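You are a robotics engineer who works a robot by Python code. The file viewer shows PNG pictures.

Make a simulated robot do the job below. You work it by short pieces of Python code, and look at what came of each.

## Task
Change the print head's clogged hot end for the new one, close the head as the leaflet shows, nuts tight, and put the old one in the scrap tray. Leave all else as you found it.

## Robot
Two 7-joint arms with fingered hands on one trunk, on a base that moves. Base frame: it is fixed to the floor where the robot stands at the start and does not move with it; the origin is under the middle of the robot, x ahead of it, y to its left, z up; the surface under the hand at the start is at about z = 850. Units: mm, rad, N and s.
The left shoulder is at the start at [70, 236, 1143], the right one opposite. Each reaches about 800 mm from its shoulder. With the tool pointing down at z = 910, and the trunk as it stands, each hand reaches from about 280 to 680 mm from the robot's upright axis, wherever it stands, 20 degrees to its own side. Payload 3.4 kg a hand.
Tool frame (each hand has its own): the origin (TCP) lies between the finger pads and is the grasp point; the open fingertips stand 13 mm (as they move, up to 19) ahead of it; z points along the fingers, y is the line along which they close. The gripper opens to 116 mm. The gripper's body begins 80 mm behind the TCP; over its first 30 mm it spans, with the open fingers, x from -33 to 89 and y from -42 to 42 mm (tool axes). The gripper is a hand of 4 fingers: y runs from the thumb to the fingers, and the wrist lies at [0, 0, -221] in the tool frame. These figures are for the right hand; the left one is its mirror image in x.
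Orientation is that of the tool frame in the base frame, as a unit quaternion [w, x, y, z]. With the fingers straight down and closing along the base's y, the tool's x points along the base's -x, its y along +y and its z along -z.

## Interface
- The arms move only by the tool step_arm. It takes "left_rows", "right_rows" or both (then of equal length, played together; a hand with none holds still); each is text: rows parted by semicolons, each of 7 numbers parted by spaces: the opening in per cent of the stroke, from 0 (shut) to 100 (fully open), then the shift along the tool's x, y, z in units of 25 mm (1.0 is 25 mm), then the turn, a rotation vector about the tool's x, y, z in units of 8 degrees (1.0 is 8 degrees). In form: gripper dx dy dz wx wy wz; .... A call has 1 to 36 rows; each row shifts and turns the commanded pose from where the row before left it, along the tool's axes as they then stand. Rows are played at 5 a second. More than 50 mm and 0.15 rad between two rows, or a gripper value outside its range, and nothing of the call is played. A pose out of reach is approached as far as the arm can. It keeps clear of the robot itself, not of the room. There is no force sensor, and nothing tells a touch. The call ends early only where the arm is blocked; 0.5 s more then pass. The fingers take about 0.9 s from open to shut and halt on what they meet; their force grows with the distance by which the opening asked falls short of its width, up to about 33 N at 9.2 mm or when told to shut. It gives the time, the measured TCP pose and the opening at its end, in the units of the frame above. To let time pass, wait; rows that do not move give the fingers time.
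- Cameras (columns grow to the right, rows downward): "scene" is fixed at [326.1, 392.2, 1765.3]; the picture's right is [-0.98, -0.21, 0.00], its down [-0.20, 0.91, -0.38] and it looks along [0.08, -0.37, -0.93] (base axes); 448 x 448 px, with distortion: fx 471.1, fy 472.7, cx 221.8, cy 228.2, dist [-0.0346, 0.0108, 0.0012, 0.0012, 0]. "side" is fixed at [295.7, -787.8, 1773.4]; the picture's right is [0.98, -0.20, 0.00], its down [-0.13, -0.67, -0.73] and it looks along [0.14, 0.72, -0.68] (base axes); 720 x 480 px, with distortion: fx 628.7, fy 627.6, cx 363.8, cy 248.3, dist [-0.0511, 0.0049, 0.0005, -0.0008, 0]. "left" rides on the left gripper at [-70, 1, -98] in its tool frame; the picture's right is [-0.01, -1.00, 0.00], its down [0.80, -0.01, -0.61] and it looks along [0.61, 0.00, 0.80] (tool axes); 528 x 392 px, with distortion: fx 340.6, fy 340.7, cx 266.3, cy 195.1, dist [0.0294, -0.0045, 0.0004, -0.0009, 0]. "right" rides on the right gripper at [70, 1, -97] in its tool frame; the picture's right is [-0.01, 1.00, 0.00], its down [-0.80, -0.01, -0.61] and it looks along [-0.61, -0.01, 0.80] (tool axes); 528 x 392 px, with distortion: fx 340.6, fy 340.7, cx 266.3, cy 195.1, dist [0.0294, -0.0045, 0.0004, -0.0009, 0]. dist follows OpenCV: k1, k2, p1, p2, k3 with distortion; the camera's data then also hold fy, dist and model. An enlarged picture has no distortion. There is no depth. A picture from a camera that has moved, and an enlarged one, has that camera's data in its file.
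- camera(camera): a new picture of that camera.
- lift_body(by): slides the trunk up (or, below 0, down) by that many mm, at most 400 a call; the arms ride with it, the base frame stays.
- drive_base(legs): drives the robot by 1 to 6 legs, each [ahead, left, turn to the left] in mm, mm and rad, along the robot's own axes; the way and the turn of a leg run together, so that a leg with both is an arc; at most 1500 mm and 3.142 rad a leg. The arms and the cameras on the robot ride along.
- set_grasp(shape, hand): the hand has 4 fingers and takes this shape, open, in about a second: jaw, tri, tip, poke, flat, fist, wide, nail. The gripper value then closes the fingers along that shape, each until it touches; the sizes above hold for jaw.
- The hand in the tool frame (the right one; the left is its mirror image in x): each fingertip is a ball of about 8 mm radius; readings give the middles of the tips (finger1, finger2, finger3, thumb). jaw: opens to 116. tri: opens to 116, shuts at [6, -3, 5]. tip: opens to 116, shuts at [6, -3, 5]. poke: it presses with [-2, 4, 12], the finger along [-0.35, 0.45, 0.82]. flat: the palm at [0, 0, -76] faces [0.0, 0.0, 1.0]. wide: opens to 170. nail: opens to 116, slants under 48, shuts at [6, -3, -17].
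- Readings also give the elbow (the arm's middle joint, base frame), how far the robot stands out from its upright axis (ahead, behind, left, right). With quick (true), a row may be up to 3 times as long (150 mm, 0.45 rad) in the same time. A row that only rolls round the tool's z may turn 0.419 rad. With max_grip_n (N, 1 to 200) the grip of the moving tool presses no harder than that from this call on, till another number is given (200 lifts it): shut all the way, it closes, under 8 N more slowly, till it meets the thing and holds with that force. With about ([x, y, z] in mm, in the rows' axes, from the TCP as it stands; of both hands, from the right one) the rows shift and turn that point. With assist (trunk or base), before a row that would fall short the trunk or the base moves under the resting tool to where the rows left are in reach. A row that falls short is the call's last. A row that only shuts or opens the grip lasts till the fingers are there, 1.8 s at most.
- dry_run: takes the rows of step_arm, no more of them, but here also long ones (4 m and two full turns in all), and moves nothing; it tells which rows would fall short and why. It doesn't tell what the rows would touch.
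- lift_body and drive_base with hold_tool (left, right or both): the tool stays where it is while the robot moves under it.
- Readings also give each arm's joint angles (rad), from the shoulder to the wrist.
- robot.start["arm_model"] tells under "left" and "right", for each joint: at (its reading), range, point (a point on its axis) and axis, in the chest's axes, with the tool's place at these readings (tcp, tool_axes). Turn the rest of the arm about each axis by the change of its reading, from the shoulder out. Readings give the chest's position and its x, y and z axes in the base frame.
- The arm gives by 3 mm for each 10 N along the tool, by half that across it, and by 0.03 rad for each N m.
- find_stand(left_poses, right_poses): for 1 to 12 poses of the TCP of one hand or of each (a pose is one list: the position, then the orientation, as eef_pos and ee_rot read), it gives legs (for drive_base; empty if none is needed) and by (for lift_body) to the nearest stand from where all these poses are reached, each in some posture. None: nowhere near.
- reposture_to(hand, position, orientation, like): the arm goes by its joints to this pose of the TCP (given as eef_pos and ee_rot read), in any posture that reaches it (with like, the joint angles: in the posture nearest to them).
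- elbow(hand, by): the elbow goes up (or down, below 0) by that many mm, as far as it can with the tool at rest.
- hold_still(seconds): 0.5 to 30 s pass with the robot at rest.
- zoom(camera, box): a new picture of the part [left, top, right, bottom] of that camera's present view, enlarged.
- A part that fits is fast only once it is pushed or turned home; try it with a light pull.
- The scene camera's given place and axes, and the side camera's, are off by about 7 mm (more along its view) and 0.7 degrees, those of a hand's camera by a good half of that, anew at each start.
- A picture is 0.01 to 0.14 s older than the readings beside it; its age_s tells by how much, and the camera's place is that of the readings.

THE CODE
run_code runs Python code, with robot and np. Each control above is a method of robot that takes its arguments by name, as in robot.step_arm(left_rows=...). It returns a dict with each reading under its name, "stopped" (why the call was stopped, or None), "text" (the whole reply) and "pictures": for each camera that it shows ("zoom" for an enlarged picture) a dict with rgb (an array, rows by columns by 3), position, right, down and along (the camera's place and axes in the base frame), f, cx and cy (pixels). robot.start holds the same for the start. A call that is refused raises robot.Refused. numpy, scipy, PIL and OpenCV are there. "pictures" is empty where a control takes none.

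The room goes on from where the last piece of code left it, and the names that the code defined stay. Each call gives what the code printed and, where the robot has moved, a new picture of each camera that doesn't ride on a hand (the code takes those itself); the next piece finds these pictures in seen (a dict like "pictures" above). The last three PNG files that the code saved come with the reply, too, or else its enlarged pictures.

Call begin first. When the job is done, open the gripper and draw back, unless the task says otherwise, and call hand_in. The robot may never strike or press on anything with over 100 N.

Request:
begin()

```text
The code runs in /workdir/runs/start0.
time_s: 0.0
left_eef_pos: [280.8, 380.2, 1014.5]
left_ee_rot: [0.0, 0.001, 1.0, 0.0]
left_opening: 116.0
left_shape: jaw
left_fingertips: [[-19.3, 65.7, 5.2], [18.6, 65.5, 4.7], [19.3, -66.5, 4.7], [-18.7, -65.9, 5.3]]
left_joint angles: [-0.824, 1.281, 1.283, 2.379, 1.754, -2.012, 2.159]
left_elbow: [34.9, 506.7, 1100.5]
right_eef_pos: [412.3, 12.0, 1109.2]
right_ee_rot: [-0.001, 0.0, 1.0, -0.001]
right_opening: 115.9
right_shape: jaw
right_fingertips: [[19.0, 65.7, 5.0], [-18.9, 67.2, 4.4], [-18.9, -66.1, 5.2], [17.9, -65.3, 4.6]]
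right_joint angles: [1.731, 0.162, -1.161, 1.513, 1.717, -2.011, -0.155]
right_elbow: [339.8, -253.2, 1199.1]
trunk travel left (down, up): [-650.0, 290.0]
robot x, y, heading: [-0.5, 2.3, 0.004]
stands out: [452.0, 263.0, 574.0, 320.0]
chest position: [2.9, 2.2, 1144.0]
chest axes: [[1.0, 0.0, -0.002], [0.0, 1.0, -0.0015], [0.002, 0.0015, 1.0]]
at 0 s; pictures: scene, side
```

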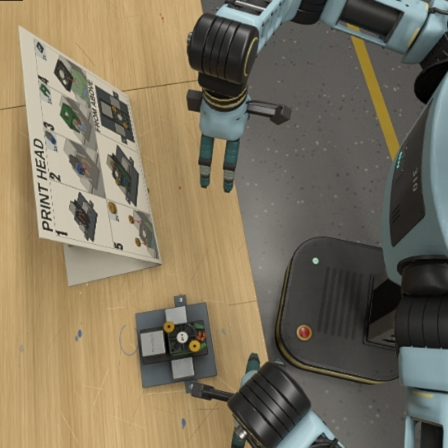

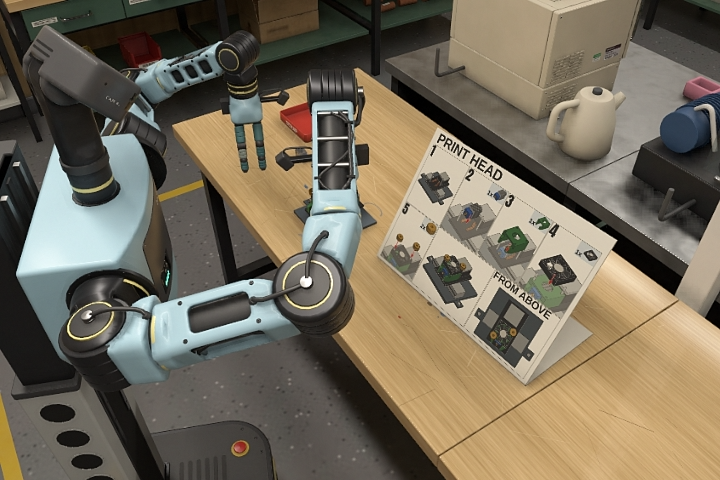

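```python
from PIL import Image
print(robot.start.keys())
print(robot.start['arm_model'])
def save(p,name):
    Image.fromarray(np.asarray(p['rgb']).astype('uint8')).save(name)
r=robot.zoom(camera='side',box=[370,110,630,390]); print(r['text']); save(r['pictures']['zoom'],'a.png')
r=robot.zoom(camera='scene',box=[120,285,230,395]); save(r['pictures']['zoom'],'b.png')
r=robot.zoom(camera='scene',box=[10,20,180,290]); save(r['pictures']['zoom'],'c.png')
```

```text
dict_keys(['stopped', 'text', 'time_s', 'left_eef_pos', 'left_ee_rot', 'left_opening', 'left_shape', 'left_fingertips', 'left_joint angles', 'left_elbow', 'right_eef_pos', 'right_ee_rot', 'right_opening', 'right_shape', 'right_fingertips', 'right_joint angles', 'right_elbow', 'trunk travel left (down, up)', 'robot x, y, heading', 'stands out', 'chest position', 'chest axes', 'pictures', 'arm_model'])
{'left': {'at': [-0.82432, 1.2802, 1.28299, 2.37819, 1.75423, -2.01236, 2.1595], 'range': [[-1.15192, 2.96706], [-0.40143, 2.56563], [-2.56563, 2.56563], [0.03491, 2.51327], [-2.86234, 2.86234], [-2.00713, 2.00713], [-3.00197, 3.00197]], 'point': [[67.7, 167.5, 0.5], [67.7, 234.4, 0.6], [50.5, 313.0, -15.3], [35.1, 504.4, -40.4], [121.8, 480.2, 6.0], [276.7, 376.4, 94.5], [276.9, 376.5, 39.5]], 'axis': [[0.0, -1.0, -0.0015], [0.6805, 0.0011, -0.7328], [0.2099, -0.9584, 0.1935], [0.4532, -0.08, -0.8878], [-0.7506, 0.5029, -0.4285], [-0.5554, -0.8316, -0.0031], [-0.0028, -0.0019, 1.0]], 'slides': [False, False, False, False, False, False, False], 'tcp': [277.4, 376.8, -126.9], 'tool_axes': [[-1.0, 0.0001, -0.0028], [0.0001, 1.0, 0.0019], [0.0028, 0.0019, -1.0]]}, 'right': {'at': [1.73206, 0.16232, -1.16047, 1.5125, 1.7174, -2.01062, -0.15499], 'range': [[-1.15192, 2.96706], [-0.40143, 2.56563], [-2.56563, 2.56563], [0.03491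, 2.51327], [-2.86234, 2.86234], [-2.00713, 2.00713], [-3.00197, 3.00197]], 'point': [[67.7, -170.9, 0.0], [67.7, -237.8, -0.1], [147.6, -251.1, 13.0], [336.4, -256.2, 55.7], [377.5, -175.5, 101.1], [406.0, 8.8, 189.4], [406.2, 8.9, 134.4]], 'axis': [[0.0, -1.0, -0.0015], [0.1626, 0.0015, -0.9867], [0.9737, -0.1619, 0.1602], [-0.2127, -0.395, 0.8937], [0.138, 0.8933, 0.4277], [0.988, -0.1543, 0.0035], [0.0038, 0.0015, -1.0]], 'slides': [False, False, False, False, False, False, False], 'tcp': [406.8, 9.2, -32.0], 'tool_axes': [[-1.0, 0.0, -0.0038], [0.0, 1.0, 0.0015], [0.0038, 0.0015, -1.0]]}}
1.70 times; it has an f, cx and cy of its own
at 0 s; pictures: a.png, b.png, c.png
```

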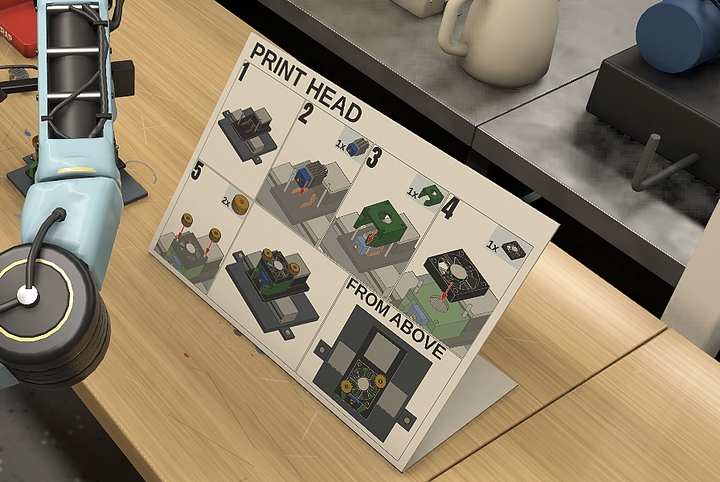

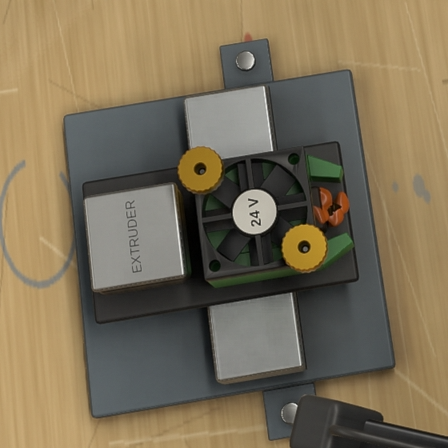

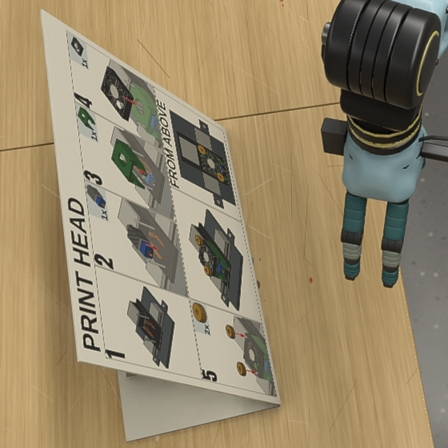

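```python
r=robot.zoom(camera='side',box=[400,150,520,270]); save(r['pictures']['zoom'],'a.png')
r=robot.zoom(camera='side',box=[475,200,595,320]); save(r['pictures']['zoom'],'b.png')
r=robot.zoom(camera='side',box=[375,200,495,320]); save(r['pictures']['zoom'],'c.png')
```

```text
at 0 s; pictures: a.png, b.png, c.png
```

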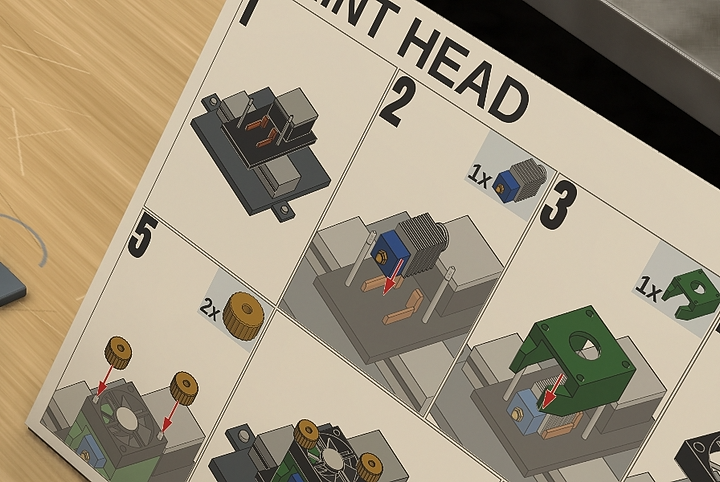

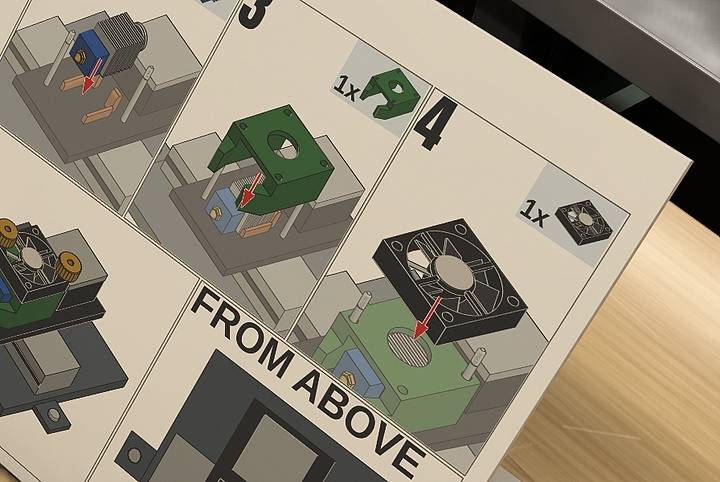

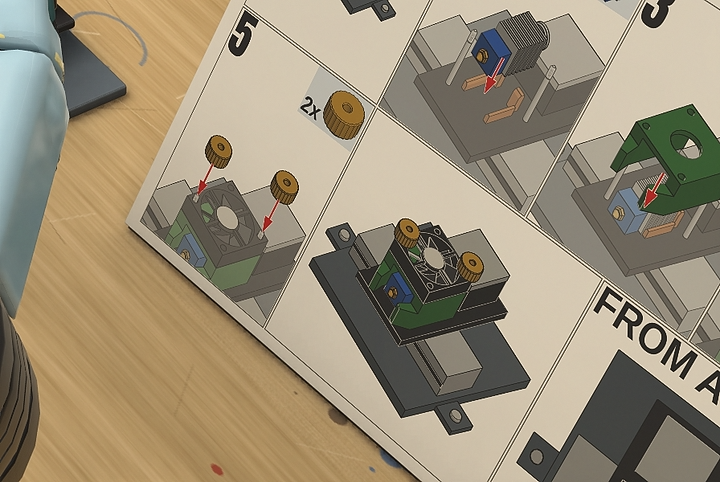

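```python
r=robot.camera(camera='left'); print(r['text']); save(r['pictures']['left'],'a.png'); print({k:v for k,v in r['pictures']['left'].items() if k!='rgb'})
r=robot.camera(camera='right'); save(r['pictures']['right'],'b.png')
r=robot.zoom(camera='side',box=[470,265,590,385]); save(r['pictures']['zoom'],'c.png')
```

```text
taken
{'position': array([ 350.2,  380.1, 1110.9]), 'right': array([ 0.0076, -1.    ,  0.0019]), 'down': array([-0.7944, -0.005 ,  0.6073]), 'along': array([-0.6073, -0.0062, -0.7944]), 'f': 340.6, 'cx': 266.3, 'cy': 195.1, 'fy': 340.7, 'dist': array([ 0.0294, -0.0045,  0.0004, -0.0009,  0.    ]), 'model': 'radial', 'age_s': 0.021}
at 0 s; pictures: a.png, b.png, c.png
```

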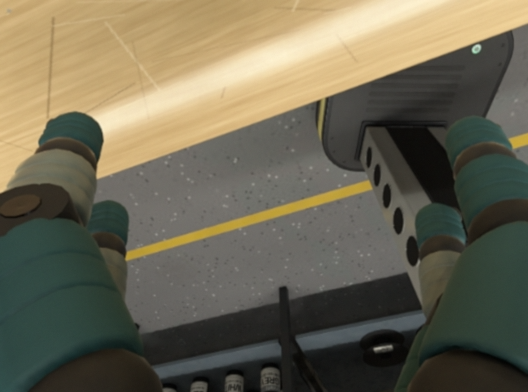

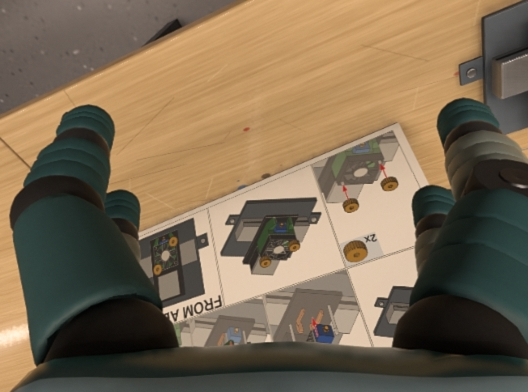

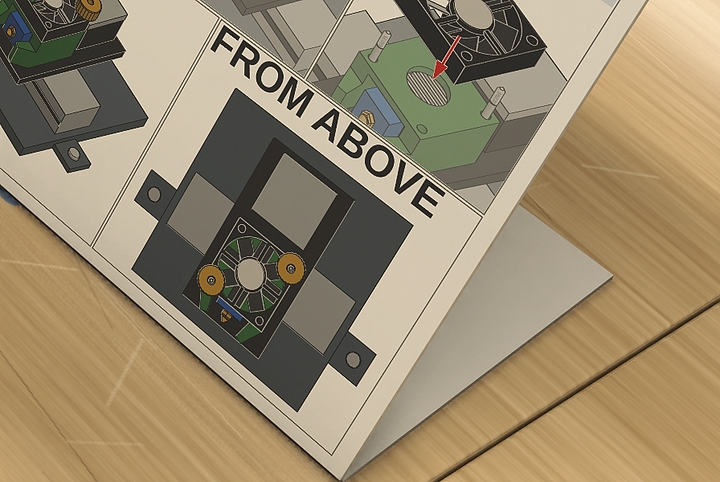

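```python
import cv2
from scipy.spatial.transform import Rotation as Rot
def K_of(p):
    return np.array([[p['f'],0,p['cx']],[0,p.get('fy',p['f']),p['cy']],[0,0,1.]])
def D_of(p):
    return np.array(p['dist'],float) if p.get('dist') is not None else np.zeros(5)
def Rc(p):
    return np.array([p['right'],p['down'],p['along']],float).T
def ray(p,u,v):
    xy=cv2.undistortPoints(np.array([[[u,v]]],float),K_of(p),D_of(p))[0,0]
    d=Rc(p)@np.array([xy[0],xy[1],1.]); return np.array(p['position'],float),d/np.linalg.norm(d)
def onz(p,u,v,z):
    o,d=ray(p,u,v); return o+d*(z-o[2])/d[2]
def proj(p,P):
    P=np.atleast_2d(P).astype(float)
    c=(P-np.array(p['position']))@Rc(p)
    uv,_=cv2.projectPoints(c,np.zeros(3),np.zeros(3),K_of(p),D_of(p)); return uv[:,0]
def tri(obs):
    A=np.zeros((3,3));b=np.zeros(3)
    for p,u,v in obs:
        o,d=ray(p,u,v); M=np.eye(3)-np.outer(d,d); A+=M;b+=M@o
    X=np.linalg.solve(A,b)
    res=[np.linalg.norm(np.cross(X-ray(p,u,v)[0],ray(p,u,v)[1])) for p,u,v in obs]
    return X,res
np.set_printoptions(precision=2,suppress=True,linewidth=160)
sc=robot.start['pictures']['scene']; sd=robot.start['pictures']['side']
for n,uv in dict(c1=(136,313),c2=(206,302),c3=(217,375),c4=(143,387)).items(): print(n,onz(sc,*uv,860))
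print('nuts',onz(sc,169,327,920),onz(sc,194.5,345.5,920))
print('table edge',onz(sc,200,0,850),onz(sc,262,330,850))
print('leaflet',onz(sc,161,263,850),onz(sc,129,92,850),onz(sc,70,286,850))
print('leaflet side',onz(sd,378,256,850),onz(sd,527,384,850),onz(sd,591,335,850))
print('tray',onz(sd,280,120,850),onz(sd,305,140,850))
print('table',onz(sd,172,128,850),onz(sd,360,68,850),onz(sd,440,460,850))
r=robot.zoom(camera='side',box=[240,70,420,250]); save(r['pictures']['zoom'],'a.png')
```

```text
c1 [529.36 242.08 860.  ]
c2 [401.79 191.73 860.  ]
c3 [351.08 320.3  860.  ]
c4 [478.86 370.35 860.  ]
nuts [451.13 263.38 920.  ] [398.99 284.99 920.  ]
table edge [ 601.36 -589.65  850.  ] [284.68 219.56 850.  ]
leaflet [510.42 131.02 850.  ] [ 697.57 -264.08  850.  ] [676.56 217.07 850.  ]
leaflet side [515.87 161.92 850.  ] [ 704.06 -210.53  850.  ] [ 866.03 -130.27  850.  ]
tray [364.99 755.12 850.  ] [420.47 640.23 850.  ]
table [ 69.01 773.91 850.  ] [ 643.56 1018.5   850.  ] [ 512.78 -319.95  850.  ]
at 0 s; pictures: a.png
```

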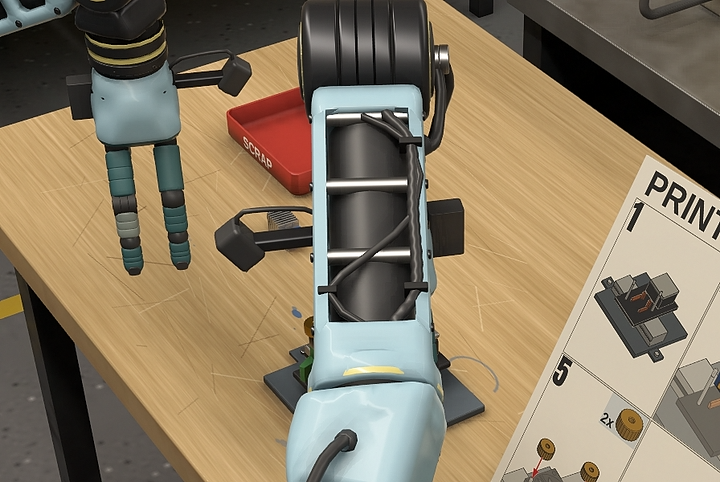

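```python
S={'r':robot.start}
def upd(r):
    if 'left_eef_pos' in r: S['r']=r
    return r
def q2R(q): return Rot.from_quat([q[1],q[2],q[3],q[0]]).as_matrix()
def R2q(R):
    q=Rot.from_matrix(R).as_quat(); return [float(q[3]),float(q[0]),float(q[1]),float(q[2])]
def pose(h):
    r=S['r']; return np.array(r[h+'_eef_pos'],float), q2R(r[h+'_ee_rot'])
R0=np.diag([-1.,1,-1])
def Rz(a): return Rot.from_euler('z',a,degrees=True).as_matrix()
def Rx(a): return Rot.from_euler('x',a,degrees=True).as_matrix()
def Ry(a): return Rot.from_euler('y',a,degrees=True).as_matrix()
def Rdown(yaw): return Rz(yaw)@R0
def yaw_of(R):
    M=R@R0.T; return np.degrees(np.arctan2(M[1,0]-M[0,1],M[0,0]+M[1,1]))
G={'left':100.,'right':100.}
def mkrows(p0,Ra,p1,Rb,g,step=30,astep=7.5,n=None,rv=None):
    if rv is None: rv=Rot.from_matrix(Ra.T@Rb).as_rotvec()
    if n is None: n=int(max(1,np.ceil(np.linalg.norm(p1-p0)/step),np.ceil(np.degrees(np.linalg.norm(rv))/astep)))
    rows=[];R=Ra.copy()
    for k in range(n):
        d=R.T@((p1-p0)/n)/25; w=np.degrees(rv/n)/8
        rows.append([g,*d,*w]); R=R@Rot.from_rotvec(rv/n).as_matrix()
    return rows
def txt(rows): return '; '.join(' '.join('%.5f'%v for v in r) for r in rows)
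def play(h,rows,**kw):
    for i in range(0,len(rows),36):
        r=upd(robot.step_arm(**{h+'_rows':txt(rows[i:i+36])},**kw))
        if r['stopped']: print('STOPPED',r['stopped']); break
    G[h]=rows[-1][0]
    return r
def st(h):
    p,R=pose(h); r=S['r']
    print(h,'t',r['time_s'],'p',p,'yaw %.1f'%yaw_of(R),'z',np.round(R[:,2],3).tolist(),'open',r[h+'_opening'],'q',r[h+'_joint angles'])
def go(h,p=None,R=None,g=None,step=30,astep=7.5,rv=None,**kw):
    p0,Ra=pose(h)
    p=p0 if p is None else np.array(p,float); R=Ra if R is None else R
    r=play(h,mkrows(p0,Ra,p,R,G[h] if g is None else g,step,astep,rv=rv),**kw); return r
def dry(h,p,R):
    p0,Ra=pose(h)
    r=robot.dry_run(**{h+'_rows':txt(mkrows(p0,Ra,np.array(p,float),R,G[h],n=8))}); print(r['text'])
def cam(c,name=None):
    p=robot.camera(camera=c)['pictures'][c]
    if name: save(p,name)
    return p
def zm(c,box,name=None):
    p=robot.zoom(camera=c,box=[int(round(b)) for b in box])['pictures']['zoom']
    if name: save(p,name)
    return p
r=upd(robot.lift_body(by=100)); print(r['text'])
dry('left',[330,400,1090],Rdown(-150))
dry('right',[380,-150,1150],Rdown(0))
```

```text
time_s: 1.9
left_eef_pos: [282.1, 381.0, 1113.8]
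left_ee_rot: [-0.001, 0.001, 1.0, 0.0]
left_opening: 116.0
left_shape: jaw
left_fingertips: [[-19.3, 65.7, 5.2], [18.6, 65.5, 4.7], [19.3, -66.5, 4.7], [-18.7, -65.9, 5.3]]
left_joint angles: [-0.819, 1.278, 1.272, 2.379, 1.751, -2.011, 2.159]
left_elbow: [36.4, 504.0, 1197.1]
right_eef_pos: [411.3, 11.9, 1209.1]
right_ee_rot: [-0.001, 0.0, 1.0, -0.001]
right_opening: 115.9
right_shape: jaw
right_fingertips: [[19.0, 65.7, 5.0], [-18.9, 67.2, 4.4], [-18.9, -66.1, 5.2], [17.9, -65.3, 4.6]]
right_joint angles: [1.728, 0.162, -1.161, 1.513, 1.716, -2.011, -0.155]
right_elbow: [339.8, -255.0, 1300.0]
trunk travel left (down, up): [-750.0, 190.0]
robot x, y, heading: [-0.5, 2.3, 0.004]
stands out: [453.0, 263.0, 574.0, 320.0]
chest position: [2.9, 0.4, 1244.8]
chest axes: [[1.0, 0.0, -0.0022], [0.0, 1.0, -0.0015], [0.0022, 0.0015, 1.0]]
every row is in reach
left fingertips at the last pose, as now bent (base frame): [[345.0, 331.0, 1086.0], [378.0, 350.0, 1086.0], [312.0, 465.0, 1086.0], [279.0, 446.0, 1086.0]]
every row is in reach
right fingertips at the last pose, as now bent (base frame): [[360.0, -84.0, 1146.0], [398.0, -84.0, 1146.0], [398.0, -216.0, 1146.0], [360.0, -216.0, 1146.0]]
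at 2 s; pictures: scene, side
```

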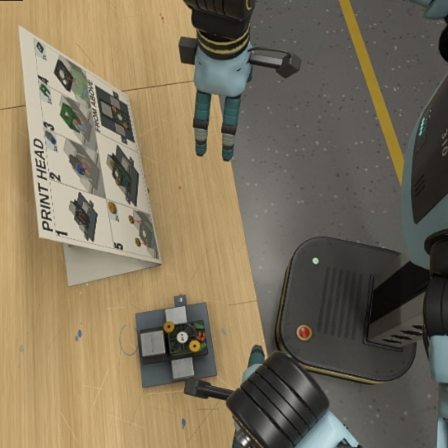

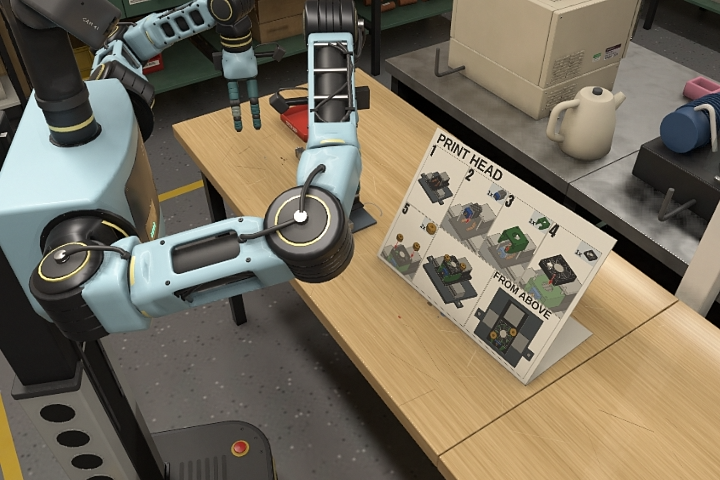

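```python
go('right',[330,-200,1120],Rdown(0)); st('right')
go('left',[300,480,1080],Rdown(-150)); st('left')
p1=cam('left','a.png')
```

```text
right t 4.6 p [ 330.6 -199.8 1120.8] yaw 0.1 z [0.002, 0.002, -1.0] open 115.9 q [1.799, 1.138, -1.428, 2.342, 1.887, -1.749, -0.332]
left t 10.0 p [ 300.9  479.8 1080.5] yaw -149.6 z [-0.005, -0.004, -1.0] open 116.0 q [-0.869, 1.194, 1.23, 2.093, 1.517, -1.974, -0.862]
at 10 s; pictures: scene, side, a.png
```

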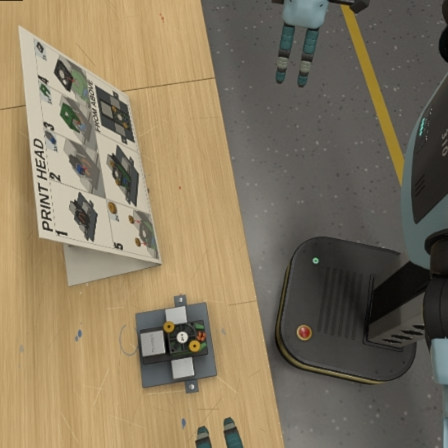

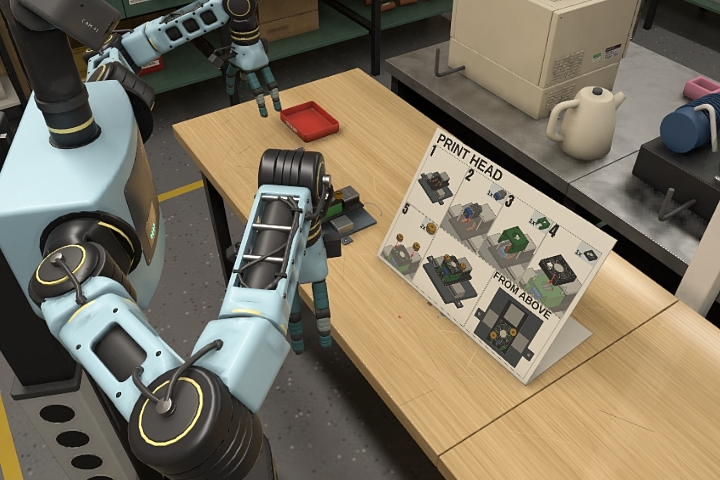

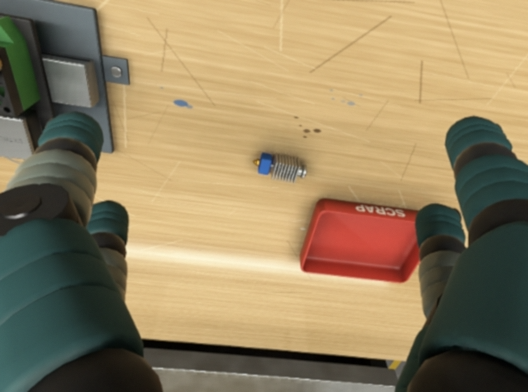

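```python
z1=zm('left',[240,135,320,195],'a.png')
print(onz(p1,255,161,858),onz(p1,306,172,858))
print('tray',[onz(p1,*uv,875) for uv in [(318,199),(300,268),(405,283)]])
go('right',[260,-330,1120],Rdown(0)); st('right')
go('left',[400,262,1010],Rdown(-159)); st('left')
p2=cam('left','b.png')
```

```text
[414.15 534.   858.  ] [397.19 590.37 858.  ]
tray [array([411.77, 615.13, 875.  ]), array([518.48, 663.46, 875.  ]), array([469.06, 804.96, 875.  ])]
right t 11.7 p [ 261.8 -333.6 1118.6] yaw 0.0 z [0.002, 0.002, -1.0] open 115.9 q [1.785, 1.817, -1.332, 2.512, 1.913, -1.869, -0.831]
left t 14.2 p [ 398.   261.  1009.6] yaw -159.0 z [0.003, 0.005, -1.0] open 116.0 q [-0.859, 2.051, 0.737, 2.149, 1.731, -1.258, -0.302]
at 14 s; pictures: scene, side, a.png, b.png
```

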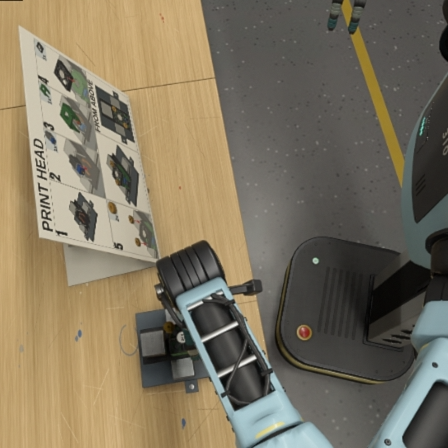

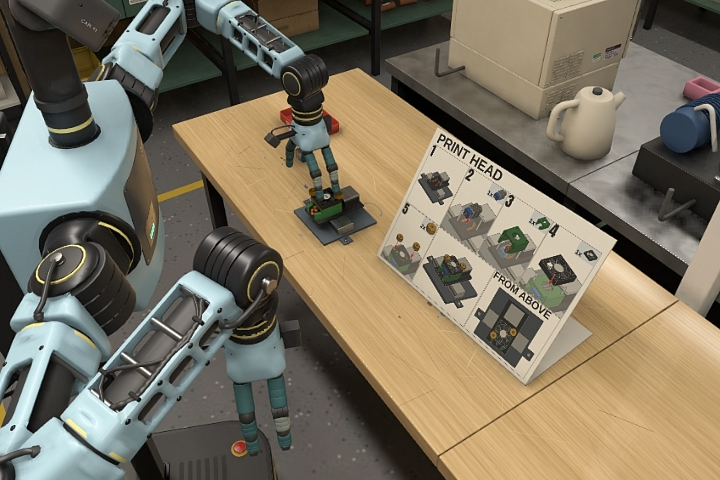

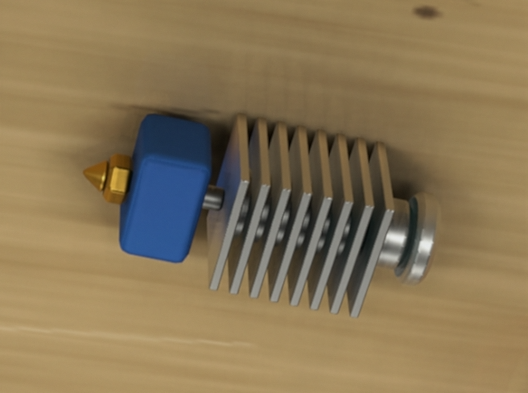

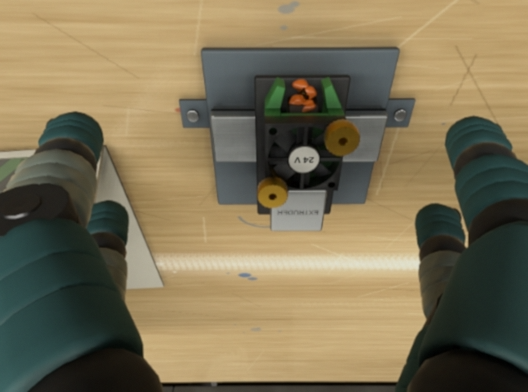

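```python
V=[]
def view(name,P=(425,275,915),half=70,c='left'):
    p=cam(c); u,v=proj(p,P)[0]
    w=half; h=half*392/528
    u=min(max(u,w),528-w); v=min(max(v,h),392-h)
    z=zm(c,[u-w,v-h,u+w,v+h],name); z['tool']=pose(c); z['full']=p
    return z
robot.hold_still(seconds=0.5)
upd(robot.hold_still(seconds=0.5)); st('left')
V.append(view('a.png',half=90))
print({k:v for k,v in V[0].items() if k not in('rgb','full')}, V[0]['rgb'].shape)
go('left',[425,262,1000],Rdown(-69)); upd(robot.hold_still(seconds=0.5)); st('left')
V.append(view('b.png',half=90))
go('left',[435,275,1000],Rdown(15)); upd(robot.hold_still(seconds=0.5)); st('left')
V.append(view('c.png',half=90))
```

```text
left t 15.2 p [ 397.6  260.7 1010.4] yaw -159.0 z [0.006, 0.003, -1.0] open 116.0 q [-0.86, 2.053, 0.738, 2.147, 1.731, -1.255, -0.302]
{'position': array([ 332.7,  233.5, 1107.3]), 'right': array([-0.37,  0.93,  0.  ]), 'down': array([0.74, 0.29, 0.61]), 'along': array([ 0.57,  0.23, -0.79]), 'f': 1000.9, 'cx': 244.1, 'cy': 370.6, 'age_s': 0.022, 'tool': (array([ 397.6,  260.7, 1010.4]), array([[ 0.93,  0.36,  0.01],
       [ 0.36, -0.93,  0.  ],
       [ 0.01, -0.  , -1.  ]]))} (393, 528, 3)
left t 19.2 p [426.7 261.9 998.6] yaw -69.1 z [-0.003, -0.005, -1.0] open 116.0 q [-0.864, 2.175, 0.667, 2.018, 1.815, -1.161, 1.185]
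left t 22.6 p [ 432.7  276.2 1000.8] yaw 14.7 z [-0.001, 0.004, -1.0] open 116.0 q [-0.773, 2.225, 0.552, 1.984, 1.885, -1.108, 2.583]
at 23 s; pictures: scene, side, a.png, b.png, c.png
```

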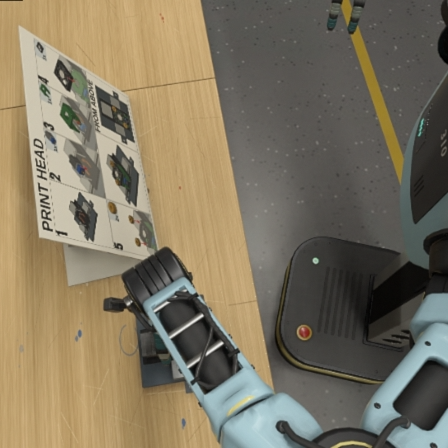

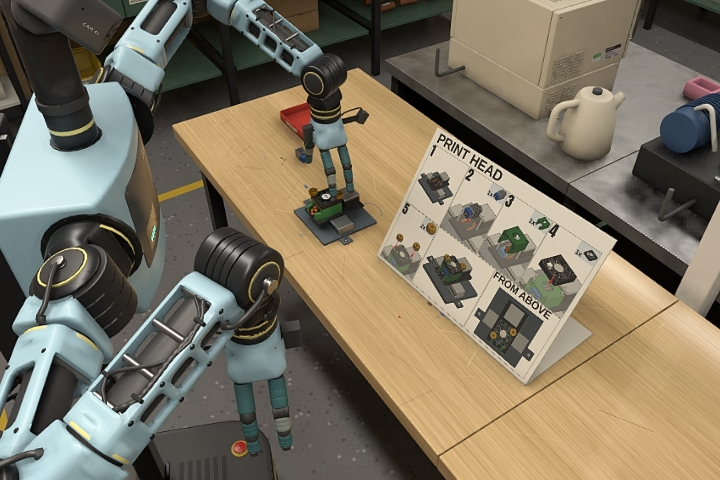

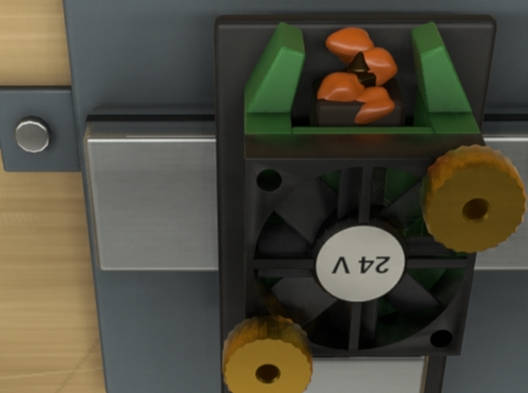

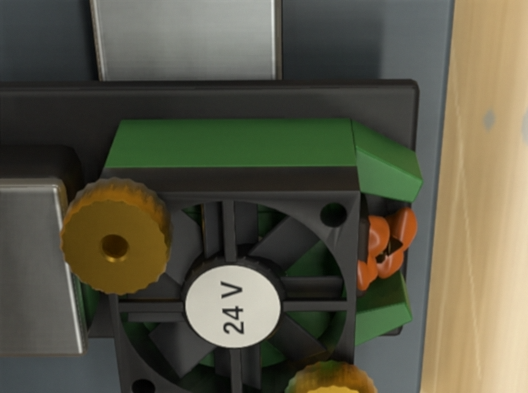

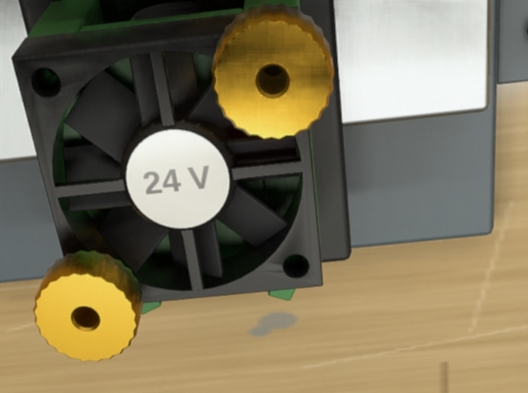

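```python
F={'A':{0:(476,209),2:(86,317)},'B':{0:(268,373),1:(115,248),2:(273,81)},'L':{0:(360,263),1:(233,306),2:(177,179)},
'hFR':{0:(269,180),1:(334,214),2:(296,265)},'hBL':{0:(441,338),1:(143,387),2:(46,82)}}
for k,o in F.items(): print(k,*tri([(V[i],*uv) for i,uv in o.items()]))
go('left',[425,280,1010],Rdown(-120)); go('left',[420,285,1010],Rdown(-249)); upd(robot.hold_still(seconds=0.5)); st('left')
V.append(view('a.png',P=(423,274,930),half=100))
zm('side',[285,170,385,255],'b.png')
```

```text
A [402.34 305.12 938.69] [np.float64(3.0360649780334352), np.float64(3.036064978033484)]
B [451.44 283.19 939.73] [np.float64(2.889679765411259), np.float64(2.1312279222495367), np.float64(3.4546066140405536)]
L [426.35 294.04 926.95] [np.float64(2.8786975442967453), np.float64(2.043899195104501), np.float64(3.322556353092544)]
hFR [415.69 268.9  927.11] [np.float64(2.955899315210931), np.float64(2.218970639394679), np.float64(3.3897274303551495)]
hBL [437.2  319.   926.91] [np.float64(2.947990601515497), np.float64(1.902867984369474), np.float64(3.4161993329783806)]
left t 31.3 p [ 420.7  283.8 1011.7] yaw 110.8 z [-0.003, 0.002, -1.0] open 116.0 q [-0.862, 2.054, 0.724, 2.037, 1.766, -1.265, -1.993]
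at 31 s; pictures: scene, side, a.png, b.png
```

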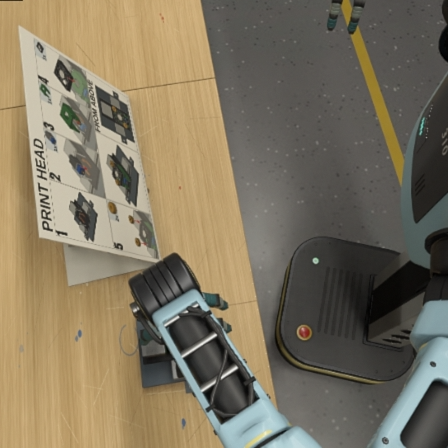

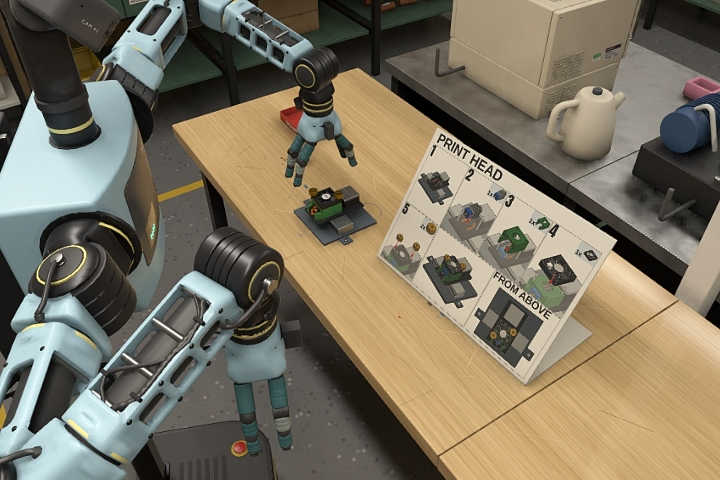

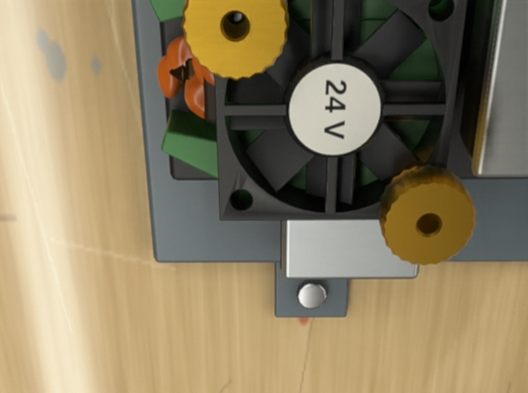

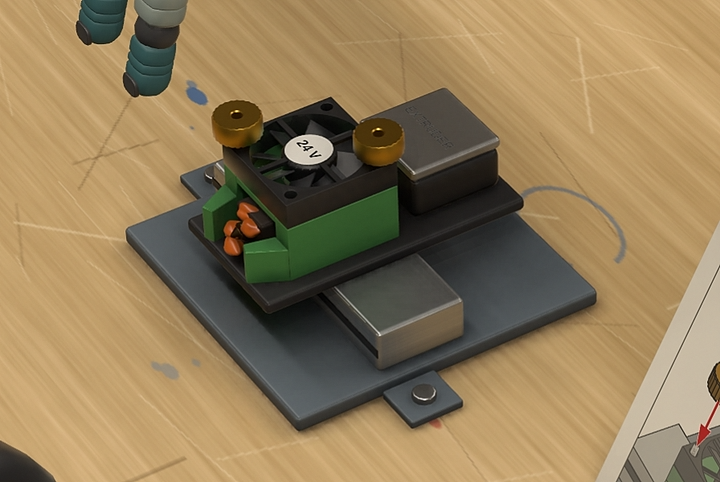

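```python
for k,uv in dict(A=(235,25),B=(428,224),L=(335,107),hFR=(241,199),hBL=(441,8)).items(): F[k][3]=uv
Lc=np.array([426.3,294,927])
def lookpose(P,yaw,tilt,dist,roll=0,h='left',off=(0,0)):
    # tilt about tool y; camera axis passes through P at distance dist
    R=Rdown(yaw)@Ry(tilt)@Rx(roll)
    s=-1 if h=='left' else 1
    c=np.array([70*s,1,-98.]); a=np.array([-0.61*s,0,0.8]); a/=np.linalg.norm(a)
    return np.array(P)-R@(c+a*dist),R
ims=[]
for yaw,tilt,dist,roll in [(-200,0,260,0),(-159,22,190,0),(-159,-30,200,0)]:
    p,R=lookpose(Lc,yaw,tilt,dist,roll); print(p)
    go('left',p,R); upd(robot.hold_still(seconds=0.5)); st('left')
    V.append(view('abc'[len(ims)]+'.png',P=Lc,half=90*190/dist)); ims.append(1)
```

```text
[ 344.28  324.92 1035.75]
left t 33.8 p [ 344.1  325.5 1034.9] yaw 160.1 z [0.004, -0.001, -1.0] open 116.0 q [-0.56, 1.571, 0.611, 2.313, 1.604, -1.604, -1.176]
[368.25 272.79 959.29]
left t 36.3 p [369.1 272.1 959.1] yaw -159.2 z [0.346, 0.135, -0.928] open 116.0 q [-0.871, 1.897, 0.506, 2.517, 0.96, -1.203, 0.145]
[ 412.98  289.96 1005.5 ]
left t 38.9 p [ 411.5  290.3 1005.1] yaw -159.0 z [-0.468, -0.179, -0.866] open 116.0 q [-1.052, 2.297, 0.679, 1.539, 2.335, -1.501, -0.852]
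at 39 s; pictures: scene, side, a.png, b.png, c.png
```

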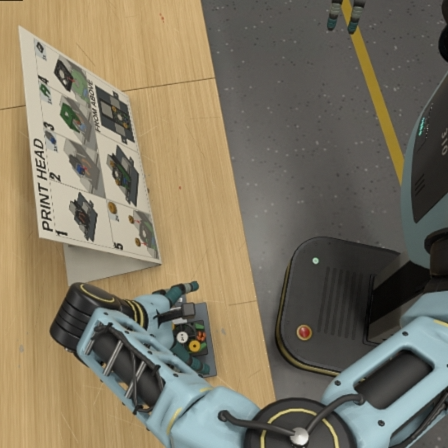

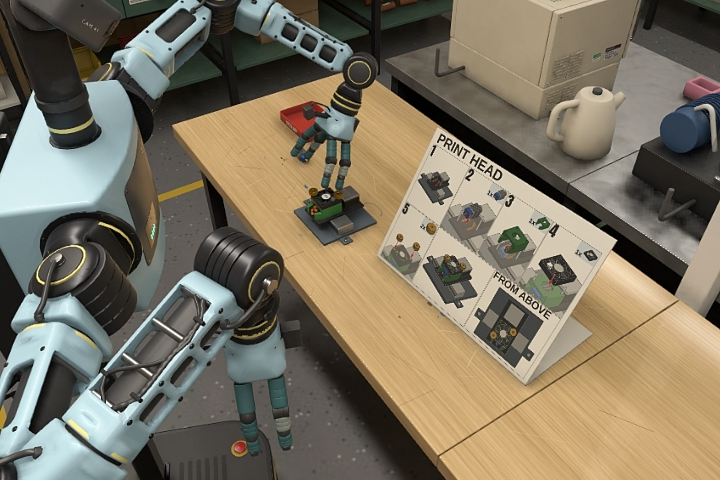

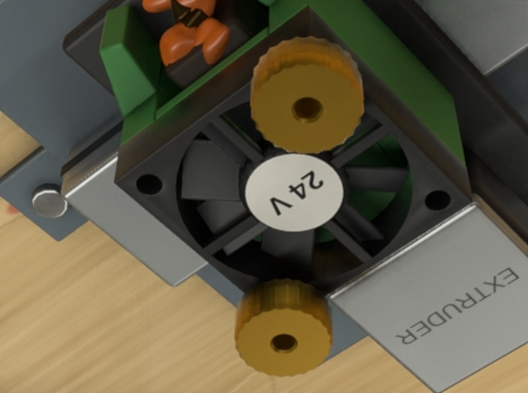

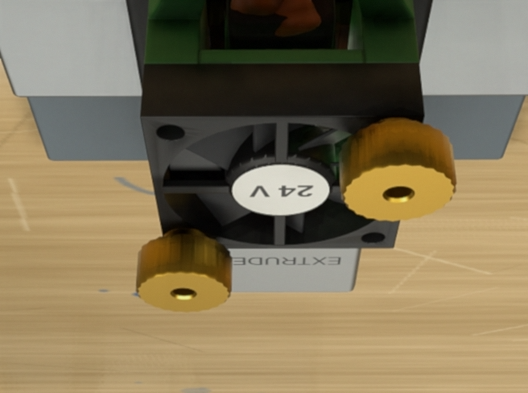

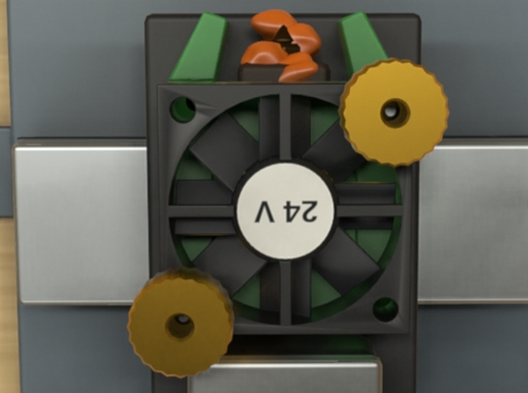

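```python
for i,d in {4:dict(A=(307,108),B=(284,343),L=(294,192),hFR=(149,184),hBL=(438,200)),
 5:dict(A=(399,194),B=(184,294),L=(280.5,189.5),hFR=(170,132),hBL=(373,238)),
 6:dict(A=(395,113),B=(180,326),L=(286,211),hFR=(182,109),hBL=(386,310))}.items():
    for k,uv in d.items(): F[k][i]=uv
from scipy.optimize import least_squares
def corr(p,x):
    q=dict(p); R=Rc(p); R2=R@Rot.from_rotvec(x[3:6]).as_matrix()
    q['position']=np.array(p['position'])+R@x[:3]; q['right'],q['down'],q['along']=R2.T; return q
keys=list(F)
def res(x,prior=True):
    out=[]
    for j,k in enumerate(keys):
        P=x[6+3*j:9+3*j]
        for i,uv in F[k].items():
            q=corr(V[i],x); d=np.linalg.norm(P-q['position'])
            out+=list((proj(q,P)[0]-uv)*d/q['f']/0.3)
    if prior: out+=list(x[:3]/4)+list(x[3:6]/0.007)
    return np.array(out)
x0=np.concatenate([np.zeros(6)]+[tri([(V[i],*uv) for i,uv in F[k].items()])[0] for k in keys])
s=least_squares(res,x0,x_scale=[1]*3+[.01]*3+[1]*15); x=s.x
print(x[:3],np.degrees(x[3:6])); PT={k:x[6+3*j:9+3*j] for j,k in enumerate(keys)}; print(PT)
cov=np.linalg.inv(s.jac.T@s.jac); print('sd',np.sqrt(np.diag(cov))[:9])
for k in keys:
    print(k,[(i,np.round((proj(corr(V[i],x),PT[k])[0]-uv)*np.linalg.norm(PT[k]-V[i]['position'])/V[i]['f'],2).tolist()) for i,uv in F[k].items()])
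CAL={'left':x[:6].copy()}
print(np.linalg.norm(PT['A']-PT['B']),np.linalg.norm(PT['hFR']-PT['hBL']))
```

```text
[-1.42 -2.17 -3.85] [-0.34 -0.53  0.24]
{'A': array([402.32, 306.69, 935.41]), 'B': array([453.9 , 283.84, 936.2 ]), 'L': array([428.1 , 295.35, 922.95]), 'hFR': array([416.68, 269.28, 922.97]), 'hBL': array([439.6 , 321.07, 923.17])}
sd [0.46 0.52 0.59 0.   0.   0.   0.18 0.16 0.34]
A [(0, [0.07, -0.18]), (2, [-0.23, 0.35]), (3, [0.41, 0.05]), (4, [-0.04, 0.41]), (5, [0.47, -0.41]), (6, [-0.5, 0.01])]
B [(0, [0.25, -0.35]), (1, [-0.59, -0.27]), (2, [-0.28, 0.64]), (3, [0.41, 0.09]), (4, [-0.14, 0.15]), (5, [0.61, -0.22]), (6, [-0.69, -0.04])]
L [(0, [0.34, -0.28]), (1, [-0.53, -0.34]), (2, [-0.08, 0.43]), (3, [0.28, 0.37]), (4, [0.06, 0.14]), (5, [0.75, -0.14]), (6, [-0.51, -0.19])]
hFR [(0, [0.19, -0.38]), (1, [-0.55, -0.39]), (2, [-0.01, 0.58]), (3, [0.37, 0.01]), (4, [-0.03, 0.14]), (5, [0.62, 0.01]), (6, [-0.41, -0.17])]
hBL [(0, [0.25, -0.3]), (1, [-0.39, -0.36]), (2, [-0.31, 0.48]), (3, [0.39, -0.05]), (4, [-0.19, 0.41]), (5, [0.61, -0.17]), (6, [-0.66, -0.12])]
56.415159189764076 56.636450088798526
at 39 s; pictures: none, as the robot has not moved
```

```python
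def cc(p,h='left'): return corr(p,CAL[h])
print('extr',tri([(cc(V[4]),474,204),(cc(V[6]),381,360)]),tri([(cc(V[4]),327,297),(cc(V[6]),187,362)]))
go('left',[400,330,1020],Rdown(-159))
TIPS={}
for sh in ['tri','tip','nail']:
    r=upd(robot.set_grasp(shape=sh,hand='left')); print(sh,r['left_opening'],r['left_fingertips'])
    for g in [60,40,30,20,10]:
        r=play('left',[[g,0,0,0,0,0,0]]); print(' ',g,r['left_opening'],r['left_fingertips'])
        if g==20:
            a=cam('left')['rgb']; b=zm('side',[280,80,400,200])['rgb']
            Image.fromarray(np.hstack([a,cv2.resize(b,(585,392))]).astype('uint8')).save({'tri':'a','tip':'b','nail':'c'}[sh]+'.png')
```

```text
extr (array([452.23, 326.84, 911.3 ]), [np.float64(0.2380644156215335), np.float64(0.23806441562148006)]) (array([468.49, 288.89, 909.02]), [np.float64(0.05384758883884663), np.float64(0.05384758883865303)])
tri 116.0 [[-19.3, 65.7, 5.2], [18.6, 65.5, 4.7], [19.3, -66.5, 4.7], [-18.7, -65.9, 5.3]]
  60 69.0 [[-19.4, 41.1, 4.6], [19.3, 42.5, 5.1], [19.4, -41.0, 5.5], [-19.2, -42.5, 5.1]]
  40 45.8 [[-19.4, 31.4, 4.4], [19.0, 31.4, 3.9], [18.7, -31.1, 5.0], [-18.7, -30.6, 5.5]]
  30 34.5 [[-19.1, 25.3, 4.2], [19.0, 24.6, 3.7], [19.7, -25.7, 5.4], [-19.5, -24.9, 5.2]]
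  20 20.0 [[-19.5, 11.6, 2.2], [18.9, 12.4, 2.4], [18.8, -11.6, 1.7], [-18.8, -13.8, 3.5]]
  10 11.0 [[-19.2, 7.3, 1.8], [19.3, 7.9, 1.9], [17.9, -8.5, 1.2], [-19.0, -10.2, 3.2]]
tip 114.7 [[-19.7, 64.3, 4.5], [19.0, 63.9, 5.1], [18.9, -63.9, 4.8], [-18.9, -65.2, 4.8]]
  60 69.8 [[-19.4, 42.0, 4.7], [19.0, 42.4, 4.4], [19.2, -42.1, 4.9], [-19.1, -43.3, 4.7]]
  40 45.0 [[-18.4, 29.6, 5.1], [18.9, 30.1, 4.7], [19.0, -29.6, 4.8], [-19.0, -31.6, 5.0]]
  30 32.6 [[-18.7, 22.7, 3.9], [19.0, 23.1, 4.7], [19.0, -23.0, 3.6], [-18.7, -23.6, 4.0]]
  20 22.8 [[-19.2, 17.7, 4.0], [18.8, 16.6, 4.4], [18.8, -17.8, 3.5], [-18.9, -19.4, 3.6]]
  10 12.3 [[-19.2, 10.8, 3.9], [18.8, 10.8, 4.0], [18.7, -11.7, 4.6], [-19.0, -14.1, 4.4]]
nail 114.6 [[-19.0, 63.5, 5.4], [18.7, 63.8, 4.7], [19.0, -64.0, 5.6], [-18.7, -65.0, 4.3]]
  60 70.2 [[-19.1, 42.2, 2.5], [18.0, 43.1, 3.5], [19.0, -42.1, 3.4], [-19.4, -41.8, 2.9]]
  40 43.8 [[-18.2, 26.8, -15.3], [18.7, 25.3, -14.9], [18.4, -26.1, -15.4], [-19.2, -27.1, -15.3]]
  30 34.0 [[-18.6, 24.8, -17.3], [18.2, 25.1, -17.2], [19.8, -25.8, -16.7], [-18.8, -25.1, -17.1]]
  20 24.1 [[-18.8, 20.8, -17.6], [19.8, 20.1, -17.3], [18.9, -19.9, -17.7], [-18.8, -20.0, -17.6]]
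  10 11.0 [[-18.9, 11.8, -17.4], [18.9, 12.2, -18.6], [19.4, -11.8, -17.3], [-19.0, -12.7, -18.1]]
at 61 s; pictures: scene, side, a.png, b.png, c.png
```

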